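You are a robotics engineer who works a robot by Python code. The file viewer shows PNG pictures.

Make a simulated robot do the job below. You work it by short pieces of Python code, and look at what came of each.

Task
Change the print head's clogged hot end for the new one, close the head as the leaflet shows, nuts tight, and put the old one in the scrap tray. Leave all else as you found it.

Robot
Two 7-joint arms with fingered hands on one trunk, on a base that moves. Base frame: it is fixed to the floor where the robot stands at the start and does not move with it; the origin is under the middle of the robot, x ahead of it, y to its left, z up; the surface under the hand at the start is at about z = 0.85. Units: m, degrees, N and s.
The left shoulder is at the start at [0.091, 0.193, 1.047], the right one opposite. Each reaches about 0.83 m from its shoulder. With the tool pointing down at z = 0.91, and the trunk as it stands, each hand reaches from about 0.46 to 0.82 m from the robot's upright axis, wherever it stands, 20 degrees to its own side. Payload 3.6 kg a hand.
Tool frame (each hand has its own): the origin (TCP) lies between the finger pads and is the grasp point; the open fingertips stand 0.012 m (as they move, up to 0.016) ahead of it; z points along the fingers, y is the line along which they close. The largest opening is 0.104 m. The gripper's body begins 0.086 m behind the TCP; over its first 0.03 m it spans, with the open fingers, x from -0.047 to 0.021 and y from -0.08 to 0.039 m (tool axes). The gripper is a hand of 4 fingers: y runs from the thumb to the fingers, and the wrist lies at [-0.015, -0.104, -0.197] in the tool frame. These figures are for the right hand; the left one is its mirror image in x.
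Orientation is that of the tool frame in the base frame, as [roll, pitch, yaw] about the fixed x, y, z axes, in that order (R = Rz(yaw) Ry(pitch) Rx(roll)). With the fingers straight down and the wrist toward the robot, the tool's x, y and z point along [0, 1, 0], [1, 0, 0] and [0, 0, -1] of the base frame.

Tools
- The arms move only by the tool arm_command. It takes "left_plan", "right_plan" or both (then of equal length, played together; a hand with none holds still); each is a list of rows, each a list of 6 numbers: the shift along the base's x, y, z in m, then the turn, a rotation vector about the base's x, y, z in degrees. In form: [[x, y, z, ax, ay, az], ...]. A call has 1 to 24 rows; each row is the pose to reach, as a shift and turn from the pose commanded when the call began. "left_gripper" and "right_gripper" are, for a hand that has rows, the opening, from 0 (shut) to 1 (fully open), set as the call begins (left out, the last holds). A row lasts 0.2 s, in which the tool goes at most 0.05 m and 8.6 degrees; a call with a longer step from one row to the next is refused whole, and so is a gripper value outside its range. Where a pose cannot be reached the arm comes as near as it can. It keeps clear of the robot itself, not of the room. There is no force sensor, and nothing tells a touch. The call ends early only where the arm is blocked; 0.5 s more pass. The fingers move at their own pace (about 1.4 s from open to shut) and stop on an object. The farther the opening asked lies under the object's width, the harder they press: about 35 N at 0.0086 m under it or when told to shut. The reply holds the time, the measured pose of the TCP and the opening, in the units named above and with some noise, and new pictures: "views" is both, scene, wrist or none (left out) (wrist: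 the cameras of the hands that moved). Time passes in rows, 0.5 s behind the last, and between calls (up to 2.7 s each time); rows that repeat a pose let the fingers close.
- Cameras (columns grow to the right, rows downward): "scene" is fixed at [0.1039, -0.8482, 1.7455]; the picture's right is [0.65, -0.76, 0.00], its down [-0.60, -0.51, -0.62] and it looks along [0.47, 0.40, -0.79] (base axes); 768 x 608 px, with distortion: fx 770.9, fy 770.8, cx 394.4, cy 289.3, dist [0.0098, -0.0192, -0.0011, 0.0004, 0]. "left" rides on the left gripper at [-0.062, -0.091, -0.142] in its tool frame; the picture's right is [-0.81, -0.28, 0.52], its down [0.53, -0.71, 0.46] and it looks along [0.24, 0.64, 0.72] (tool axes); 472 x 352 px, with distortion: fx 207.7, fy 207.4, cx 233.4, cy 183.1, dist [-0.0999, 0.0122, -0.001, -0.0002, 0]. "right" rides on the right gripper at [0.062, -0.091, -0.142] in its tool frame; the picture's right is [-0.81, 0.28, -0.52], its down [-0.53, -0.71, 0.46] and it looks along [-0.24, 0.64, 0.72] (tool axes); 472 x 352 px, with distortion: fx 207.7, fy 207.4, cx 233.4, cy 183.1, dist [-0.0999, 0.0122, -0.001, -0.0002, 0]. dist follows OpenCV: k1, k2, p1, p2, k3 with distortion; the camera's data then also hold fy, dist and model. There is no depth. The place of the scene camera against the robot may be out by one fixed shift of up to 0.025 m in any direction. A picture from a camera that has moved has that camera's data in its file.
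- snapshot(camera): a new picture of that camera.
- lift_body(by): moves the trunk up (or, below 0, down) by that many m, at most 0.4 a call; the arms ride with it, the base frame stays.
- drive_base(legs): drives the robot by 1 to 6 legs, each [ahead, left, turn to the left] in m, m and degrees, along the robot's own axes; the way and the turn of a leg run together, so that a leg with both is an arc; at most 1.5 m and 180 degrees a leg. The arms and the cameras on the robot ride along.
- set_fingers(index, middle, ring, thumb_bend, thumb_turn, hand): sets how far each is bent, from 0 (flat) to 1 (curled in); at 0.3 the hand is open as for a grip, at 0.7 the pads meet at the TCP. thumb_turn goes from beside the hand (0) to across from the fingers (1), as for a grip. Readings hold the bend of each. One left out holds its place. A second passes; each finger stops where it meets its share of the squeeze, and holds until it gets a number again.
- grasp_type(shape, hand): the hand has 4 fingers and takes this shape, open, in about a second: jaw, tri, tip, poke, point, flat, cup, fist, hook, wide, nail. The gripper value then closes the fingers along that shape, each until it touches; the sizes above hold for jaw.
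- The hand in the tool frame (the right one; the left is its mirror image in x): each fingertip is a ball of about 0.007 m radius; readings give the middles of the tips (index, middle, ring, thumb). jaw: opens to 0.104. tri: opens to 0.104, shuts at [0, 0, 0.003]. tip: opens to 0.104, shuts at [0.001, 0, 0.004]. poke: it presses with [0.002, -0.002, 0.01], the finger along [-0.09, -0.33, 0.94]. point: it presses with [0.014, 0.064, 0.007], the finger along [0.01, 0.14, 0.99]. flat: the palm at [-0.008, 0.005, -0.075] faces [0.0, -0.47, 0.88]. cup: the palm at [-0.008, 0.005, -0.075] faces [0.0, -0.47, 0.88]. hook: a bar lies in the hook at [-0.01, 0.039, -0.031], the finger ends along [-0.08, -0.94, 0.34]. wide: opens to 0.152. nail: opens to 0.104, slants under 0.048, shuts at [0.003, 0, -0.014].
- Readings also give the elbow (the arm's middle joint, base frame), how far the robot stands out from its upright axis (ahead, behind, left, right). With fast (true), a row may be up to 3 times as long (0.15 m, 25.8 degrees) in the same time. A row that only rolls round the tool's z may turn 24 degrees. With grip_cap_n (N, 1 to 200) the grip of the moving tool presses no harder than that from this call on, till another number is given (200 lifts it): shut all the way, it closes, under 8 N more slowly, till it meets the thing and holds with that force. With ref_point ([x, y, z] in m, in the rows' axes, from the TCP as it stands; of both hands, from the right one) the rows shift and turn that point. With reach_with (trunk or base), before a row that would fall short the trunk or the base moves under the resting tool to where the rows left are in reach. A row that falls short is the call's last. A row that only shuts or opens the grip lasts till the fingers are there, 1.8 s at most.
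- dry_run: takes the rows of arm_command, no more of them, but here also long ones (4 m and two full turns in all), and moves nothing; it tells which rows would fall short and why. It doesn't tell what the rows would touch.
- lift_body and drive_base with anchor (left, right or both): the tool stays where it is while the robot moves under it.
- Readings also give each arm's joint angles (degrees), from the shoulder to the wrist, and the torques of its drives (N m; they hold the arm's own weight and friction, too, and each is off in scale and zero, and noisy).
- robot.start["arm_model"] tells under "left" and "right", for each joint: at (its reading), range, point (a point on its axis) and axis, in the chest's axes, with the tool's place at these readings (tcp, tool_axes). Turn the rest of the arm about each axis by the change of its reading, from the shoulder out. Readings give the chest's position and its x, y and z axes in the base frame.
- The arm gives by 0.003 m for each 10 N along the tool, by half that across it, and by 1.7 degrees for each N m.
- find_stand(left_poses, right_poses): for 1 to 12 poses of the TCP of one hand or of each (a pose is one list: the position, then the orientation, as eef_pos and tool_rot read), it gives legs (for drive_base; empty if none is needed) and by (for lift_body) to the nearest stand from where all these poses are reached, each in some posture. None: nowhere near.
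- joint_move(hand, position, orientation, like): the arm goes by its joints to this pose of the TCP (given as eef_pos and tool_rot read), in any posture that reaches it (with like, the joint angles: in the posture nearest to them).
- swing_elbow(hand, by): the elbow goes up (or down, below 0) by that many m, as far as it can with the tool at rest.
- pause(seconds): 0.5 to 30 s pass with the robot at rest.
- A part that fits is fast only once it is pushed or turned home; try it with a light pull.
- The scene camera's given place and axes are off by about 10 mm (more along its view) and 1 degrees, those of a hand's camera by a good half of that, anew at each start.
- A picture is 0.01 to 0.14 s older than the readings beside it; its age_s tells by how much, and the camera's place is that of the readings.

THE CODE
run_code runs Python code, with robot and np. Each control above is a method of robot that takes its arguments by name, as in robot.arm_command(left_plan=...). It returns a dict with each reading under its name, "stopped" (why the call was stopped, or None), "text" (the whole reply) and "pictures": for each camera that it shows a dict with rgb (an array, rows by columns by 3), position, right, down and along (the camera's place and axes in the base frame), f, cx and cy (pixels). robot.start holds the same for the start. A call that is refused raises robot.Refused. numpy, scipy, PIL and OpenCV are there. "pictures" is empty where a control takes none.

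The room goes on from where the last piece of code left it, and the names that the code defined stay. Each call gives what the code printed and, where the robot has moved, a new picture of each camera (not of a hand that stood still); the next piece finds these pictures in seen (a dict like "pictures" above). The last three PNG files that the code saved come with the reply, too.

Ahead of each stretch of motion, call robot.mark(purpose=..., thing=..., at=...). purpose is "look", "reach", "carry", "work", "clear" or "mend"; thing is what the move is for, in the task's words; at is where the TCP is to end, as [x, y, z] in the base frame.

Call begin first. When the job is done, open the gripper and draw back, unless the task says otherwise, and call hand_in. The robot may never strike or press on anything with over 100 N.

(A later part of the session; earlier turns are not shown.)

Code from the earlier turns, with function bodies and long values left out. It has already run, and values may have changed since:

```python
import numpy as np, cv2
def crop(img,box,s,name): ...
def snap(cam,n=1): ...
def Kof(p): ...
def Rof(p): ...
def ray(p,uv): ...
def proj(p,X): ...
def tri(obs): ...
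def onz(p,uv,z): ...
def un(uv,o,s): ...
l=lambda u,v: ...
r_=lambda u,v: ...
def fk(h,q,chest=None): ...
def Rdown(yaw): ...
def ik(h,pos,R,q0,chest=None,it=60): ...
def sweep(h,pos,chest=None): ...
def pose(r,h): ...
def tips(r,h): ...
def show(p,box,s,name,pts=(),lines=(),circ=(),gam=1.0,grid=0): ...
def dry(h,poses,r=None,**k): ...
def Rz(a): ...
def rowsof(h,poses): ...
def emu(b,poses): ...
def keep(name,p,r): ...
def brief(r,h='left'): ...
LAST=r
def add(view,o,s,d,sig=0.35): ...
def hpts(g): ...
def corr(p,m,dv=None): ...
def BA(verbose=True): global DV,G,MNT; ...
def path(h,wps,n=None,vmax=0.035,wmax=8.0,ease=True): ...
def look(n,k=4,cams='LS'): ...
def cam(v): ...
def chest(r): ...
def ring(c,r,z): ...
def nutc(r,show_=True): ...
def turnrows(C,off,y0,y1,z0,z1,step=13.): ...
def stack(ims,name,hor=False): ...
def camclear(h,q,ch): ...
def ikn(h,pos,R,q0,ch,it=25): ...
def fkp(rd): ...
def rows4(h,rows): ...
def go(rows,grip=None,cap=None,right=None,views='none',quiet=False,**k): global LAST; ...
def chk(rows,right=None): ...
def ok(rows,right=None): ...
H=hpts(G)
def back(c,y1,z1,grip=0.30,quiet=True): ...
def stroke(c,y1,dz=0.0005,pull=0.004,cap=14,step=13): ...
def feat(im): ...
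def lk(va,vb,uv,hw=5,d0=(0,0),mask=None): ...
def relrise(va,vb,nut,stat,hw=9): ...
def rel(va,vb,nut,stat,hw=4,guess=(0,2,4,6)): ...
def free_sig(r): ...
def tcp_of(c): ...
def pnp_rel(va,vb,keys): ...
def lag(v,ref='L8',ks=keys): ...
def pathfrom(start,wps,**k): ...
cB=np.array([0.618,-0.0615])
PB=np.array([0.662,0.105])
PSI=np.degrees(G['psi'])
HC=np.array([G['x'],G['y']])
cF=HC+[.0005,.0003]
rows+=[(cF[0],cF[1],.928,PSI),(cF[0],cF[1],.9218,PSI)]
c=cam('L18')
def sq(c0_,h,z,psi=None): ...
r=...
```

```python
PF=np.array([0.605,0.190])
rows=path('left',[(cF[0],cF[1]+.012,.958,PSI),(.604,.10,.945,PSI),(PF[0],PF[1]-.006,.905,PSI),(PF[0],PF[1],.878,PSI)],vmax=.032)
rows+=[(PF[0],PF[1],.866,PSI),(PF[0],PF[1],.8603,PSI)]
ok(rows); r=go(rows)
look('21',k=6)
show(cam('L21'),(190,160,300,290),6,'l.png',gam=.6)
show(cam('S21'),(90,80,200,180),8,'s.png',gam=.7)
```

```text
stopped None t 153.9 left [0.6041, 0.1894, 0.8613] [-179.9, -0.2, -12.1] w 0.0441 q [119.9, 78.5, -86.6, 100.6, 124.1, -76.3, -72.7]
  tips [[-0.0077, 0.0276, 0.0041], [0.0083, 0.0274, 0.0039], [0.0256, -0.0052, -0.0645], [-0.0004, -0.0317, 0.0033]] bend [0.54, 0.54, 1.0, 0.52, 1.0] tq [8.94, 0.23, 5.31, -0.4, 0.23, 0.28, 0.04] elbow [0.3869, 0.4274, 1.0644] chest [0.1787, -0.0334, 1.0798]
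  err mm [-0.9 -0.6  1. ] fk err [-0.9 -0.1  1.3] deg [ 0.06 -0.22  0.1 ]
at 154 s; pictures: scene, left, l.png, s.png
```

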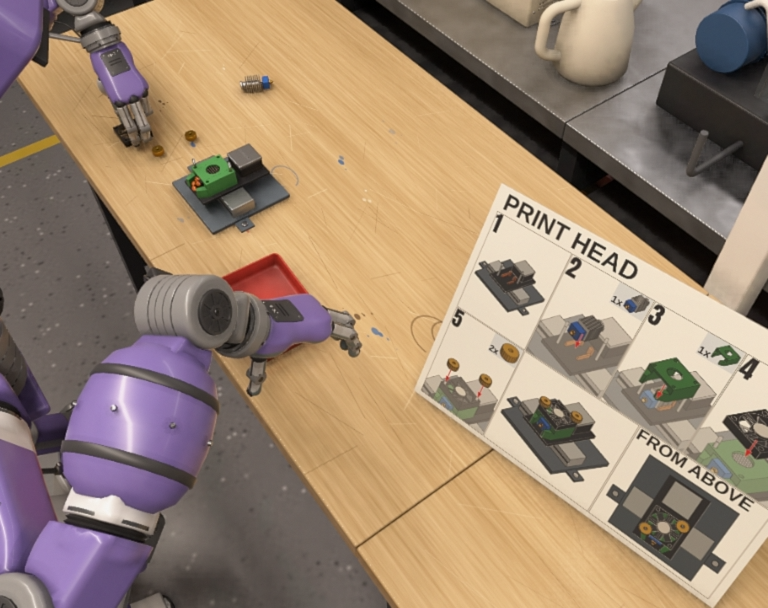

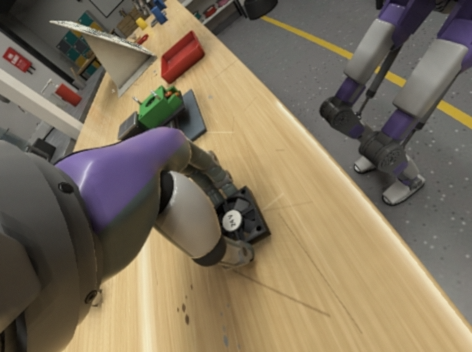

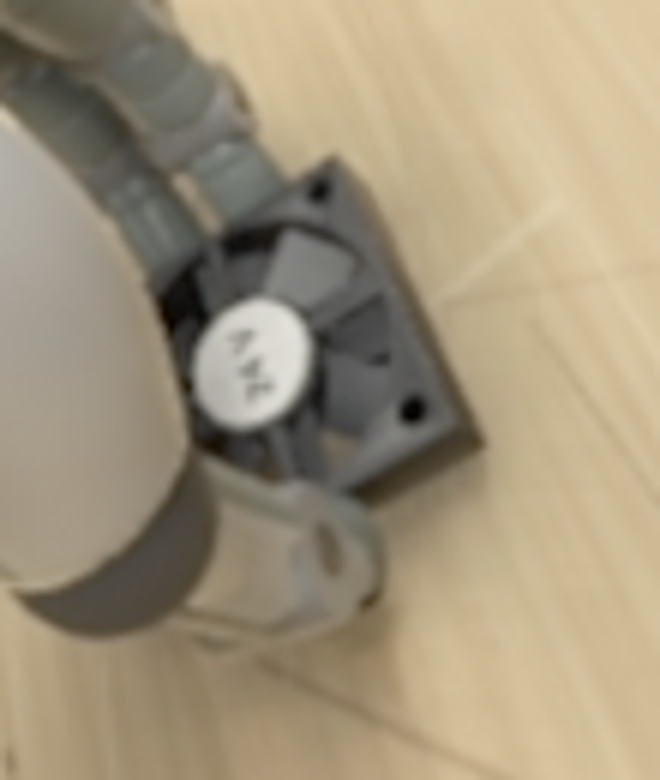

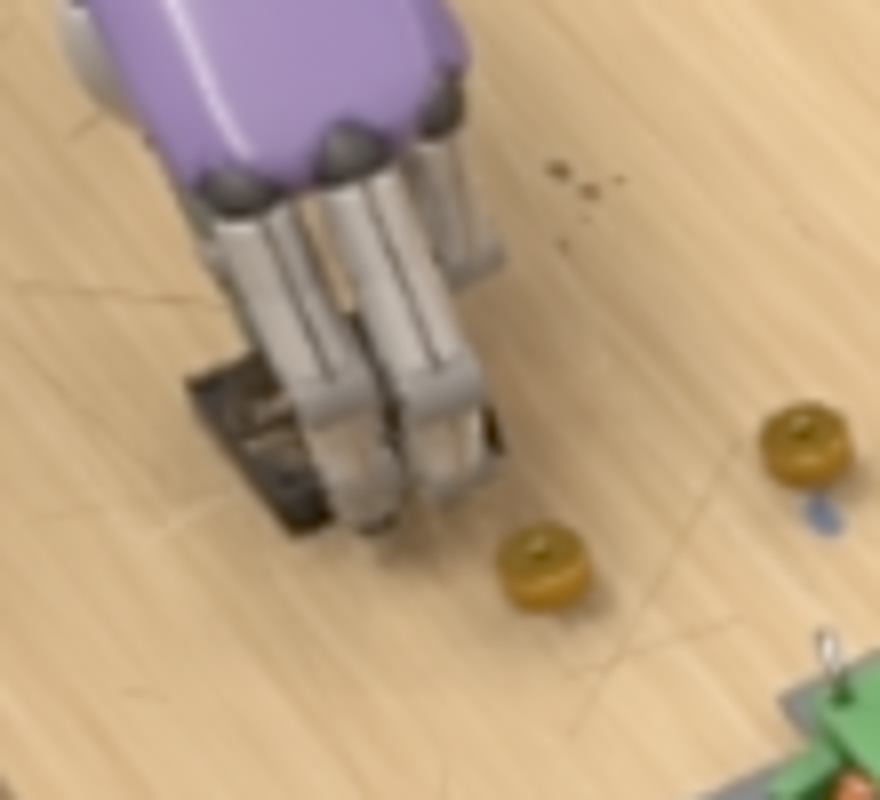

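```python
show(cam('S21'),(170,135,270,215),10,'s0.png',gam=.7,lines=[sq(HC,.025,.9115),sq(HC,.025,G['zc'])])
robot.mark(purpose='clear',thing='fan on the table',at=[float(PF[0]),float(PF[1]),0.88])
r=go([(PF[0],PF[1],.8603,PSI)]*2,grip=.64)
look('22',k=4)
cS=cF+Rz(PSI)[:2,:2]@np.array([-.002,0])
robot.mark(purpose='reach',thing='green shroud of the print head',at=[float(cS[0]),float(cS[1]),0.907])
rows=path('left',[(PF[0],PF[1],.882,PSI),(.604,.15,.925,PSI),(cS[0]+.001,cS[1]+.04,.953,PSI),(cS[0],cS[1]+.002,.946,PSI),(cS[0],cS[1],.926,PSI)],vmax=.032)
rows+=[(cS[0],cS[1],.913,PSI),(cS[0],cS[1],.9065,PSI)]
print(np.round(rows,3)); ok(rows); r=go(rows)
look('23',k=4)
stack([show(cam(v),(180,160,310,300),5,None,gam=.6) for v in('L22','L23')],'l.png',True)
show(cam('S23'),(100,100,280,210),6,'s.png',gam=.7)
```

```text
stopped None t 155.6 left [0.6043, 0.1896, 0.8608] [-179.9, -0.2, -12.1] w 0.0682 q [119.9, 78.5, -86.6, 100.6, 124.0, -76.3, -72.8]
  tips [[-0.0087, 0.0394, 0.0043], [0.009, 0.043, 0.0031], [0.0252, -0.0071, -0.0558], [0.0001, -0.0397, 0.0032]] bend [0.45, 0.42, 0.96, 0.44, 0.99] tq [10.01, 0.19, 5.28, 0.53, 0.48, 0.11, 0.11] elbow [0.3869, 0.4274, 1.0644] chest [0.1788, -0.0334, 1.0798]
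  err mm [-0.7 -0.4  0.5] fk err [-0.6  0.2  1.1] deg [ 0.06 -0.22  0.1 ]
[[  0.605   0.19    0.876 -12.204]
 [  0.605   0.18    0.903 -12.204]
 [  0.604   0.157   0.921 -12.204]
 [  0.604   0.13    0.932 -12.204]
 [  0.603   0.102   0.94  -12.204]
 [  0.603   0.073   0.946 -12.204]
 [  0.603   0.044   0.951 -12.204]
 [  0.602   0.015   0.953 -12.204]
 [  0.602  -0.014   0.952 -12.204]
 [  0.601  -0.037   0.939 -12.204]
 [  0.601  -0.038   0.926 -12.204]
 [  0.601  -0.038   0.913 -12.204]
 [  0.601  -0.038   0.906 -12.204]]
stopped None t 158.7 left [0.5998, -0.0374, 0.9069] [-179.9, -0.1, -12.1] w 0.0668 q [125.8, 49.0, -85.5, 104.7, 114.3, -65.0, -38.3]
  tips [[-0.0087, 0.0394, 0.0043], [0.0089, 0.0401, 0.003], [0.0252, -0.0071, -0.0558], [0.0007, -0.0412, 0.0024]] bend [0.45, 0.45, 0.95, 0.44, 0.99] tq [14.9, 0.19, 6.5, -0.15, 0.47, 0.45, 0.11] elbow [0.5001, 0.3135, 1.0763] chest [0.179, -0.0334, 1.08]
  err mm [-1.2  0.2  0.4] fk err [-0.6  0.7 -0. ] deg [ 0.08 -0.12  0.1 ]
at 159 s; pictures: scene, left, s0.png, l.png, s.png
```

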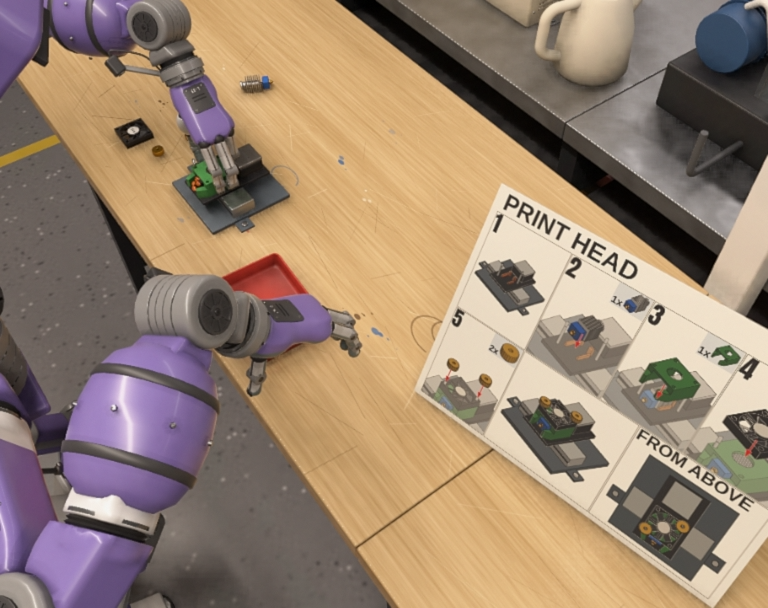

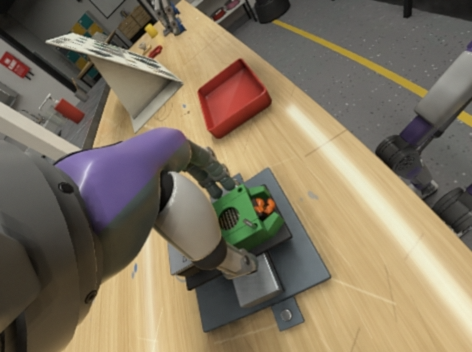

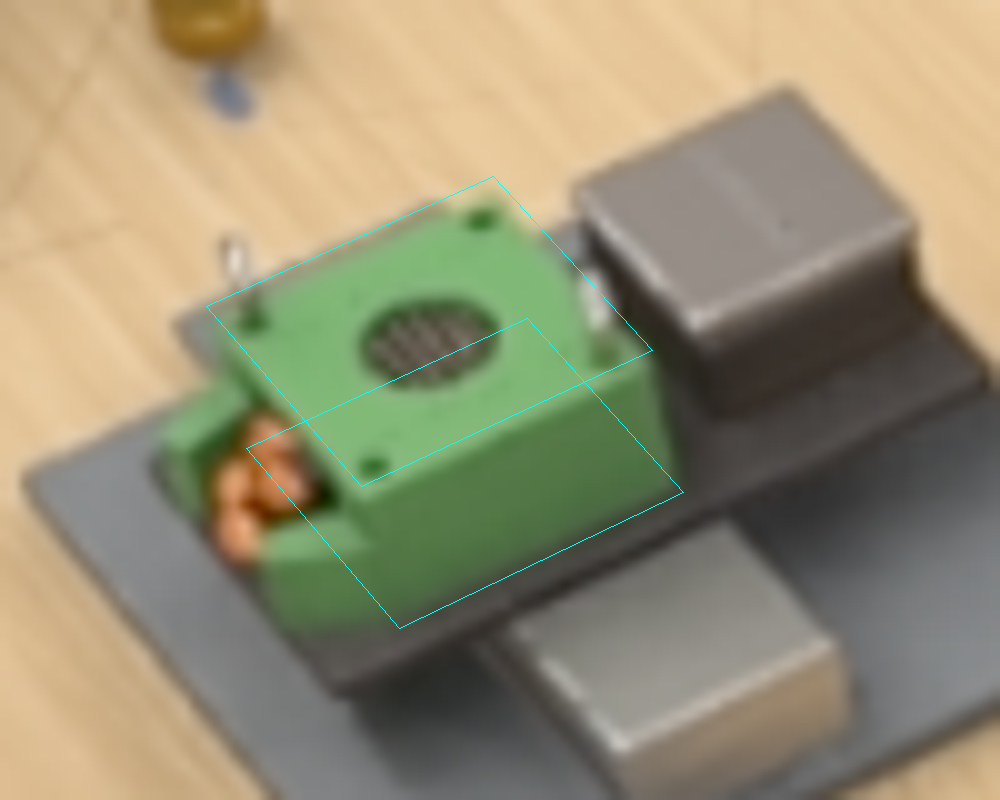

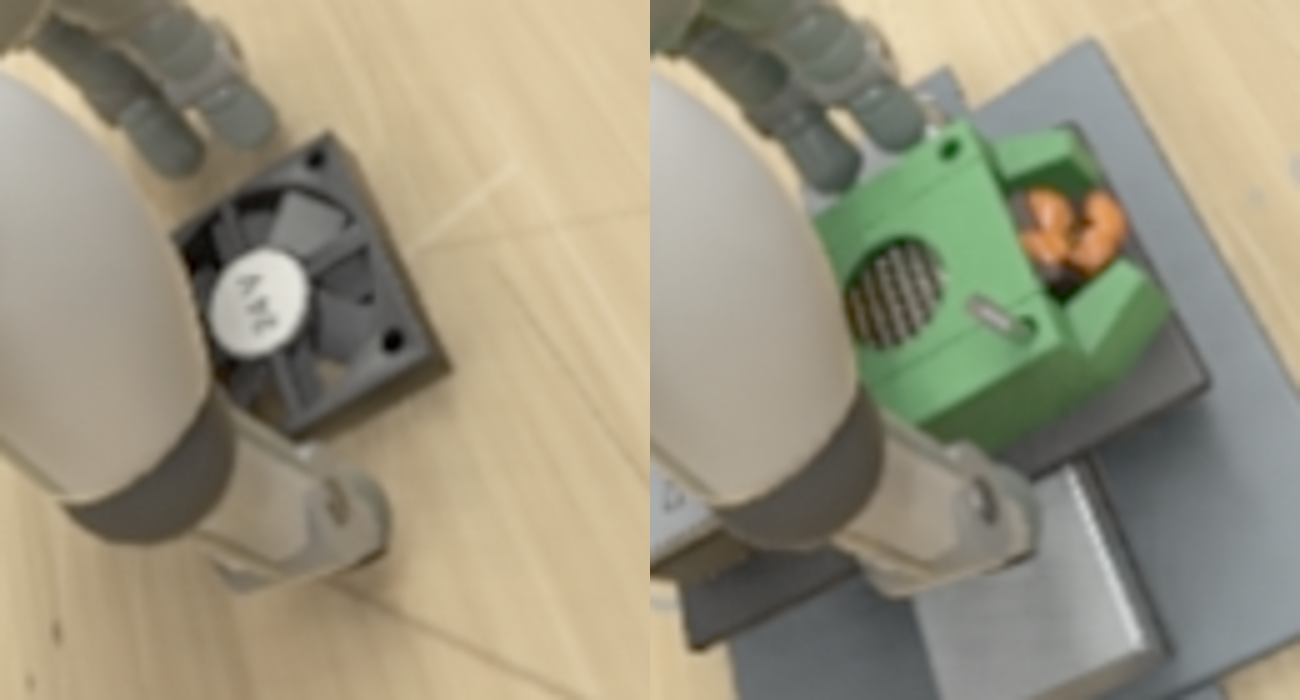

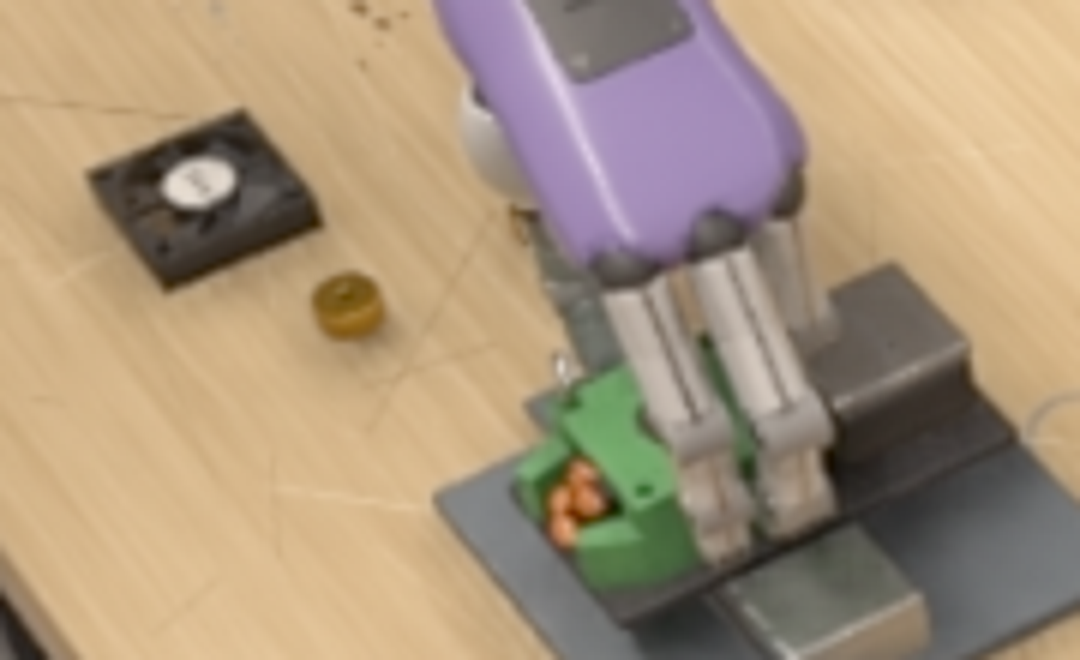

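```python
r=go([(cS[0],cS[1],.9060,PSI)]*6,grip=0,cap=10)
look('24',k=6)
robot.mark(purpose='carry',thing='green shroud to the table',at=[0.70,0.19,0.875])
if r['left_grip_width']>.04:
    r=go([(cS[0],cS[1],z,PSI) for z in(.909,.915,.923,.932,.942,.952,.961)])
    look('25',k=6)
    stack([show(cam(v),(190,160,310,290),6,None,gam=.6) for v in('L24','L25')],'l.png',True)
    stack([show(cam(v),(160,110,260,210),7,None,gam=.7) for v in('S24','S25')],'s.png',True)
```

```text
stopped None t 161.1 left [0.5996, -0.0378, 0.907] [-179.9, -0.2, -12.1] w 0.0451 q [125.8, 48.9, -85.5, 104.7, 114.3, -65.0, -38.3]
  tips [[-0.0087, 0.0282, 0.0038], [0.009, 0.0289, 0.0045], [0.0253, -0.0047, -0.0646], [0.0, -0.0311, 0.0026]] bend [0.53, 0.53, 1.0, 0.53, 1.0] tq [15.13, 0.58, 6.32, -0.58, 0.28, 0.36, 0.1] elbow [0.5001, 0.3135, 1.0763] chest [0.1788, -0.0335, 1.0802]
  err mm [-1.4 -0.2  1. ] fk err [-1.1 -0.   0.8] deg [ 0.06 -0.22  0.1 ]
stopped None t 162.9 left [0.6007, -0.0387, 0.962] [-179.9, -0.2, -12.1] w 0.0449 q [130.3, 47.7, -81.3, 102.4, 117.9, -71.2, -35.8]
  tips [[-0.0077, 0.0291, 0.0049], [0.0089, 0.0287, 0.0036], [0.0253, -0.0047, -0.0646], [0.0, -0.0311, 0.0026]] bend [0.53, 0.53, 1.0, 0.53, 1.0] tq [14.77, -1.04, 6.28, -1.05, 0.47, 0.53, 0.14] elbow [0.5051, 0.3074, 1.0972] chest [0.1788, -0.0333, 1.0802]
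  err mm [-0.3 -1.1  1. ] fk err [-0.4  0.3  1.9] deg [ 0.06 -0.22  0.1 ]
at 163 s; pictures: scene, left, l.png, s.png
```

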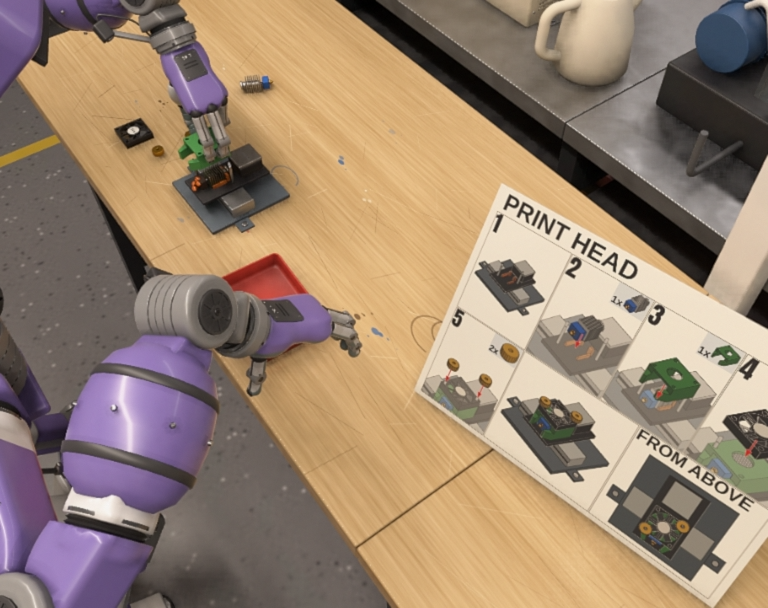

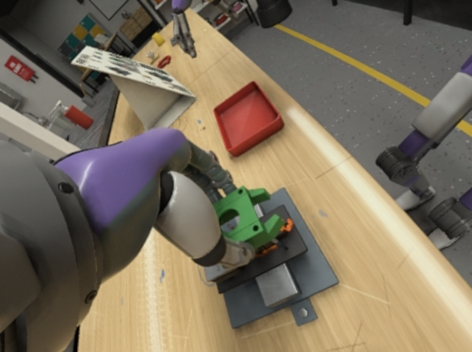

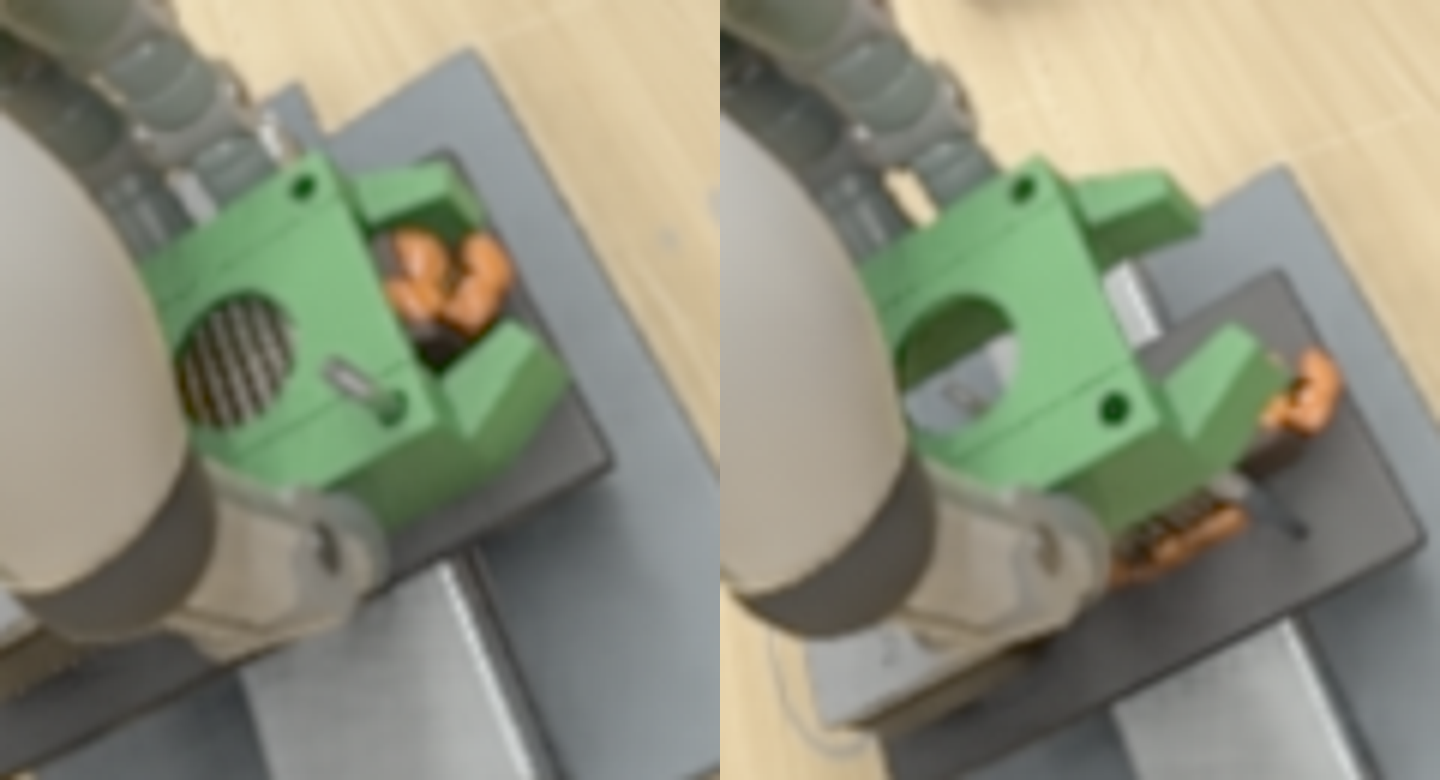

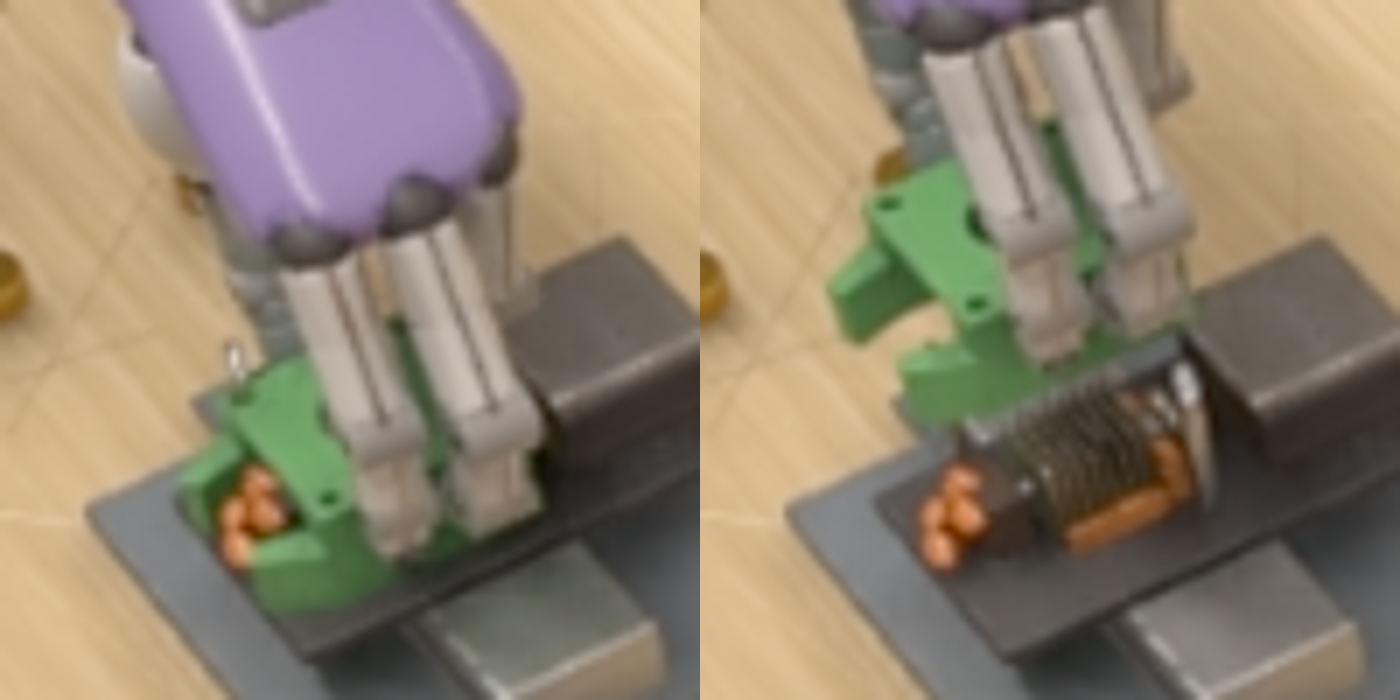

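```python
PS=np.array([0.712,0.190])
rows=path('left',[(cS[0]+.004,cS[1]+.015,.970,PSI),(.655,.085,.962,PSI),(PS[0]-.005,PS[1]-.008,.922,PSI),(PS[0],PS[1],.893,PSI)],vmax=.034)
rows+=[(PS[0],PS[1],.880,PSI),(PS[0],PS[1],.8740,PSI)]
ok(rows); r=go(rows)
look('26',k=8)
show(cam('L26'),(190,160,310,290),6,'l.png',gam=.6)
show(cam('S26'),(170,140,260,210),12,'s.png',gam=.55)
show(cam('S26'),(235,65,280,105),20,'s2.png',gam=.7)
```

```text
stopped None t 165.8 left [0.7115, 0.1897, 0.8749] [-179.9, -0.2, -12.1] w 0.0445 q [119.6, 59.1, -81.6, 67.5, 122.7, -87.6, -81.8]
  tips [[-0.0089, 0.0289, 0.0034], [0.0092, 0.0287, 0.0039], [0.0244, -0.0038, -0.065], [0.0, -0.0311, 0.0026]] bend [0.53, 0.53, 1.0, 0.53, 1.0] tq [14.88, 1.32, 5.71, 0.56, 0.72, 0.11, 0.12] elbow [0.4688, 0.3621, 1.0595] chest [0.1779, -0.0341, 1.0816]
  err mm [-0.5 -0.3  0.9] fk err [-0.8 -0.4  1.8] deg [ 0.06 -0.22  0.1 ]
at 166 s; pictures: scene, left, l.png, s.png, s2.png
```

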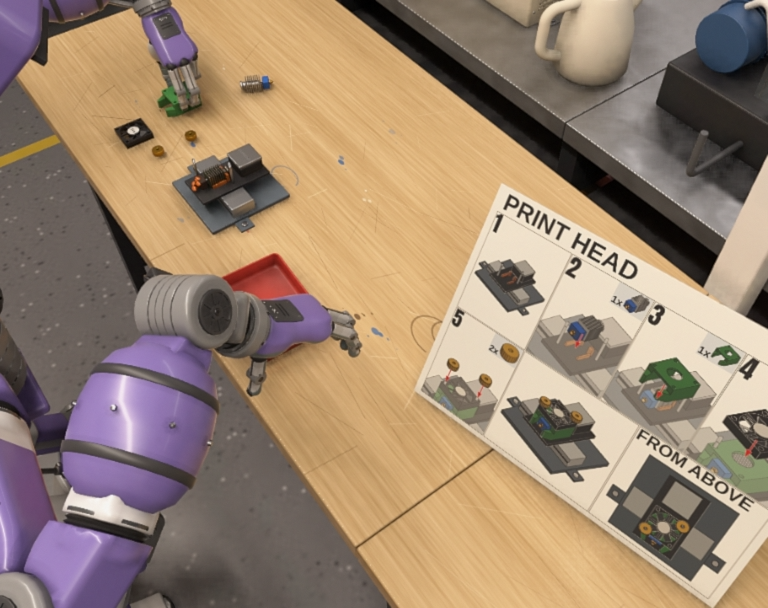

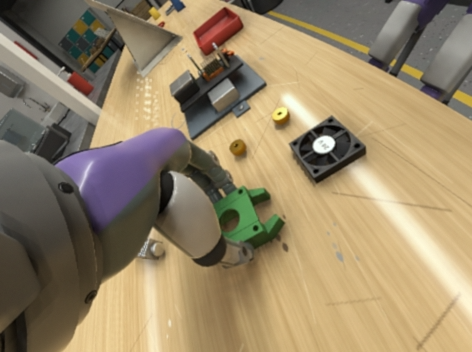

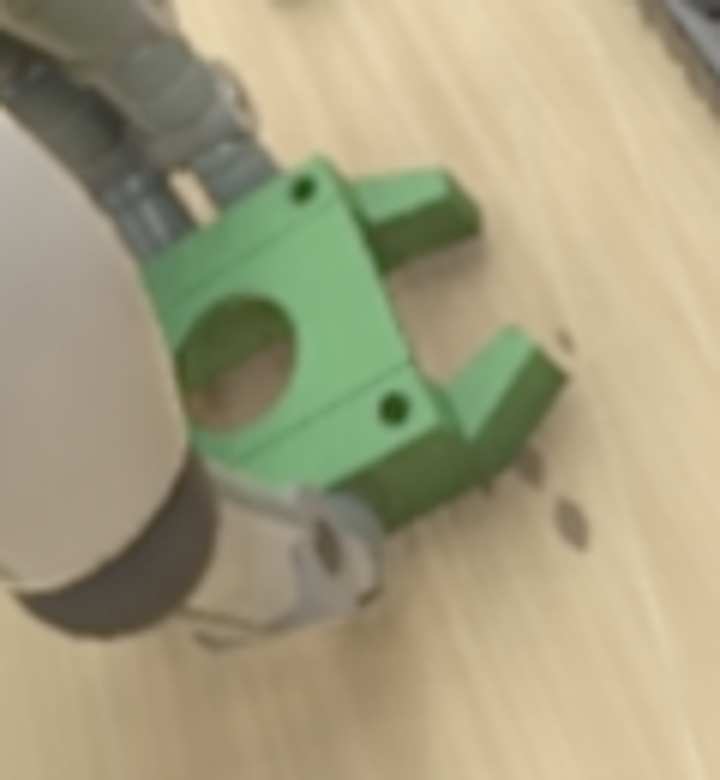

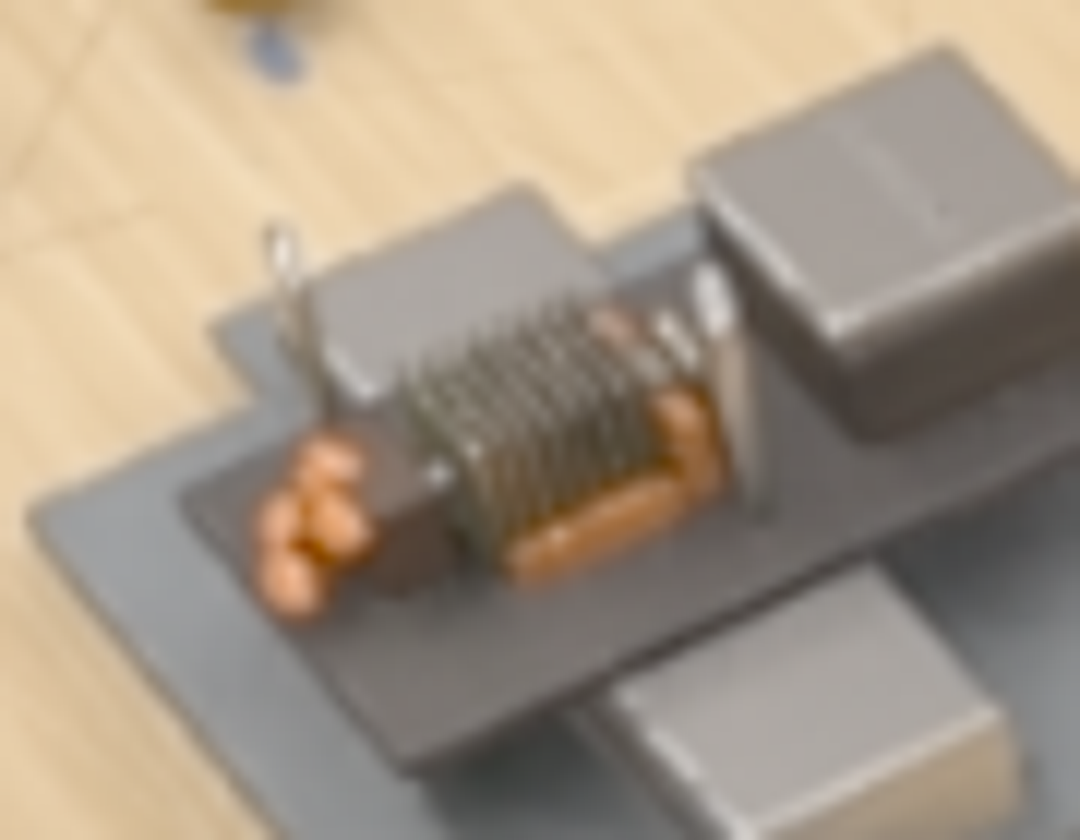

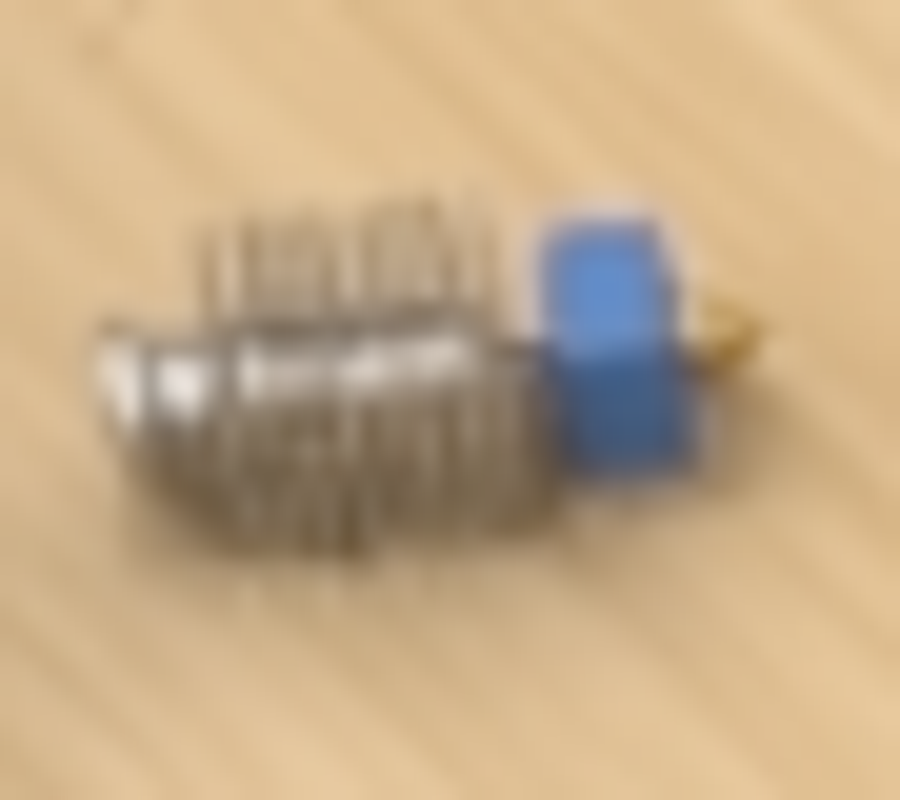

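```python
def hf(X): return (Rz(PSI).T@(np.array(X)-np.r_[HC,0]))
def hw_(u,v,z): return np.r_[HC,0]+Rz(PSI)@np.array([u,v,z])
c=cam('S26')
for z in(.902,.904,.906):
    print(z,[hf(onz(c,un(u,(170,140),12),z))[:2] for u in[(487,463),(400,375),(655,390),(575,297)]])
print('studs',[hf(onz(c,un(u,(170,140),12),G['zc']))[:2] for u in[(332,425),(752,510)]])
def box(u0,u1,v0,v1,z0,z1,f=None):
    f=f or hw_
    a=[f(u,v,z0) for u,v in((u0,v0),(u1,v0),(u1,v1),(u0,v1),(u0,v0))]; b=[f(u,v,z1) for u,v in((u0,v0),(u1,v0),(u1,v1),(u0,v1),(u0,v0))]
    return [np.array(a),np.array(b)]+[np.array([a[i],b[i]]) for i in range(4)]
show(c,(170,140,260,210),12,'s.png',gam=.55,lines=box(-.013,.015,-.011,.011,G['zc'],G['zc']+.022)+[np.array([hw_(a,-a,G['zc']),hw_(a,-a,.9275)]) for a in(-.02,.02)])
show(cam('L26'),(185,35,255,105),12,'l.png',gam=.6,lines=box(-.013,.015,-.011,.011,G['zc'],G['zc']+.022))
stack([show(cam('L4'),(315,45,370,100),12,None,gam=.7),show(cam('L8'),(205,78,260,133),12,None,gam=.7)],'l2.png',True)
```

```text
0.902 [array([-0.0109, -0.009 ]), array([-0.0119,  0.0124]), array([ 0.013 , -0.0099]), array([0.0133, 0.0119])]
0.904 [array([-0.0116, -0.0111]), array([-0.0127,  0.0102]), array([ 0.0122, -0.012 ]), array([0.0125, 0.0098])]
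0.906 [array([-0.0123, -0.0133]), array([-0.0134,  0.008 ]), array([ 0.0114, -0.0142]), array([0.0118, 0.0076])]
studs [array([-0.0164,  0.0313]), array([ 0.0199, -0.0162])]
at 166 s; pictures: s.png, l.png, l2.png
```

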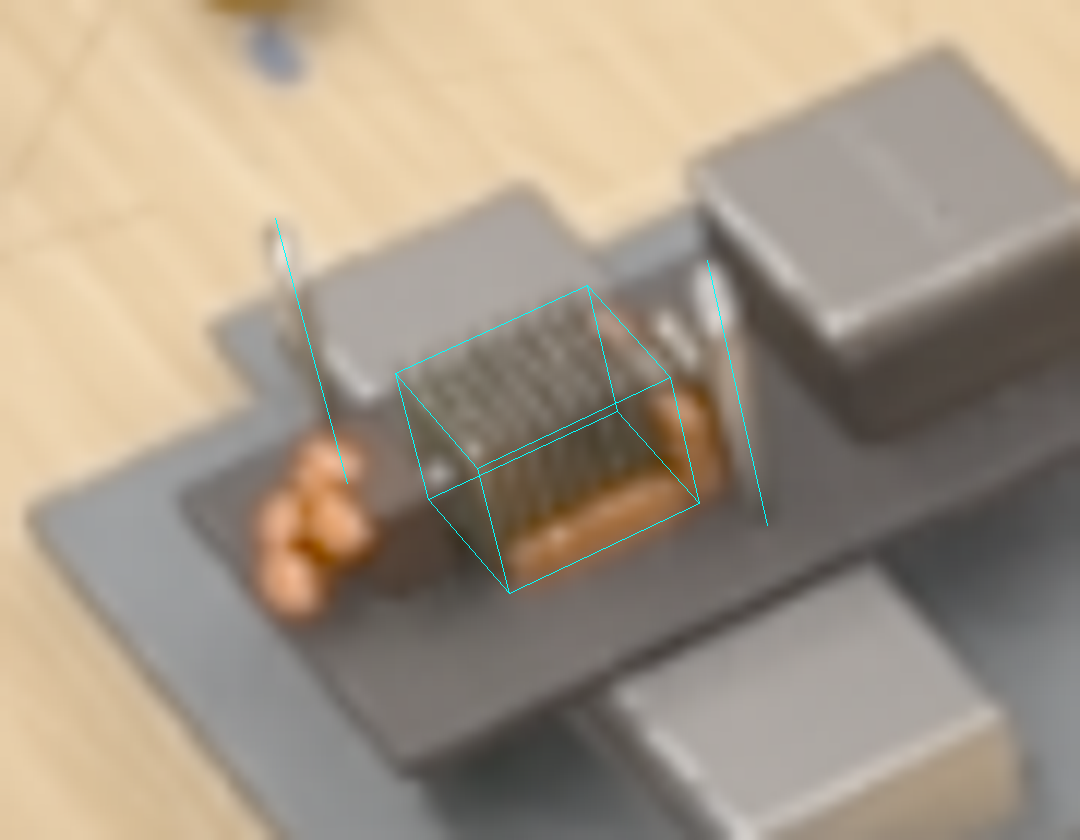

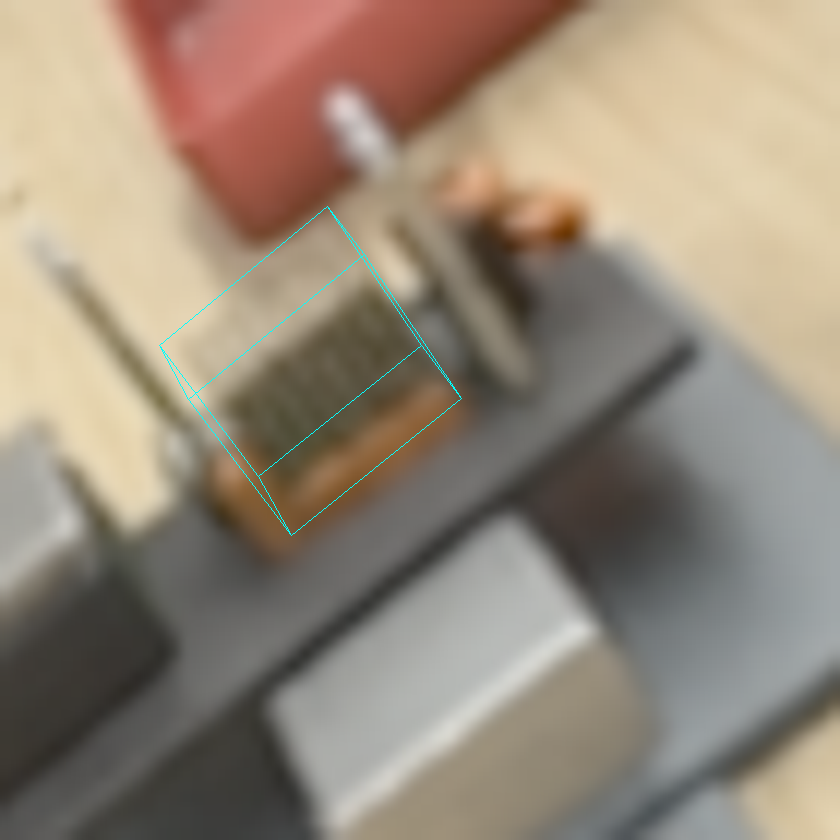

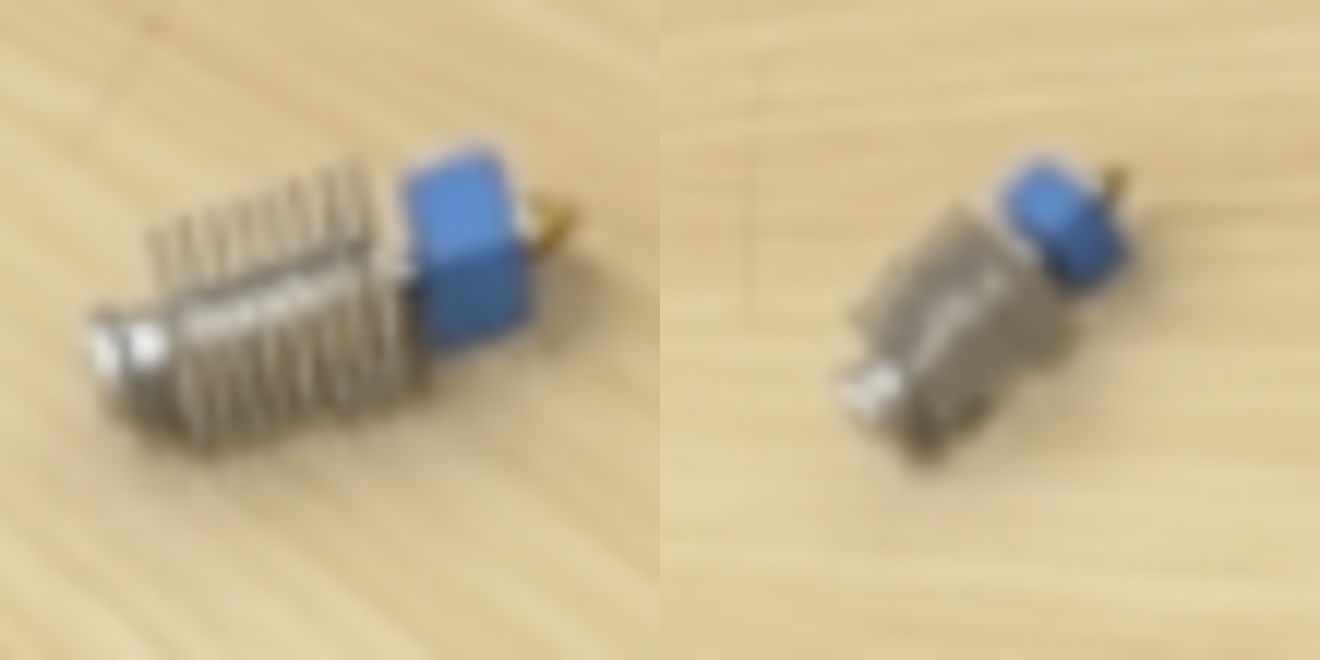

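```python
robot.mark(purpose='clear',thing='green shroud on the table',at=[float(PS[0]),float(PS[1]),0.91])
r=go([(PS[0],PS[1],.8740,PSI)]*2,grip=.64,quiet=True)
look('27',k=4)
r=go([(PS[0],PS[1],.886,PSI),(PS[0]-.002,PS[1]-.003,.908,PSI)],quiet=True)
cH=cF+Rz(PSI)[:2,:2]@np.array([-.0005,0])
robot.mark(purpose='reach',thing='clogged hot end',at=[float(cH[0]),float(cH[1]),0.901])
rows=path('left',[(.69,.14,.935,PSI),(cH[0]+.015,cH[1]+.035,.958,PSI),(cH[0],cH[1]+.001,.948,PSI),(cH[0],cH[1],.934,PSI)],vmax=.034)
rows+=[(cH[0],cH[1],z,PSI) for z in(.920,.908,.9005)]
print(np.round(rows,3)); ok(rows); r=go(rows,grip=.34)
look('28',k=6)
show(cam('L27'),(190,160,310,290),5,'l0.png',gam=.6)
show(cam('L28'),(190,160,310,290),8,'l.png',gam=.55,lines=box(-.012,.0125,-.011,.011,G['zc'],G['zc']+.022)[1:2],circ=[(x,.007) for x in tips(LAST,'left')[[0,1,3]]])
show(cam('S28'),(170,130,260,210),10,'s.png',gam=.6)
```

```text
[[  0.705   0.174   0.917 -12.204]
 [  0.694   0.149   0.932 -12.204]
 [  0.682   0.123   0.94  -12.204]
 [  0.668   0.096   0.946 -12.204]
 [  0.654   0.07    0.951 -12.204]
 [  0.64    0.043   0.955 -12.204]
 [  0.627   0.016   0.957 -12.204]
 [  0.613  -0.011   0.957 -12.204]
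 [  0.602  -0.037   0.948 -12.204]
 [  0.602  -0.038   0.934 -12.204]
 [  0.602  -0.038   0.92  -12.204]
 [  0.602  -0.038   0.908 -12.204]
 [  0.602  -0.038   0.9   -12.204]]
stopped None t 171.3 left [0.6012, -0.0387, 0.9015] [-179.9, -0.1, -12.1] w 0.0359 q [126.8, 48.9, -88.0, 104.5, 115.0, -63.4, -39.2]
  tips [[-0.0084, 0.024, 0.0037], [0.0082, 0.0252, 0.0046], [0.0249, -0.0068, -0.0565], [0.0007, -0.0255, 0.0027]] bend [0.57, 0.56, 0.95, 0.56, 1.0] tq [14.81, 0.08, 6.72, 0.08, 0.42, 0.55, 0.1] elbow [0.4994, 0.3138, 1.0806] chest [0.1784, -0.034, 1.08]
  err mm [-1.2 -0.8  1. ] fk err [-2.  -0.4 -0.5] deg [ 0.08 -0.12  0.1 ]
at 171 s; pictures: scene, left, l0.png, l.png, s.png
```

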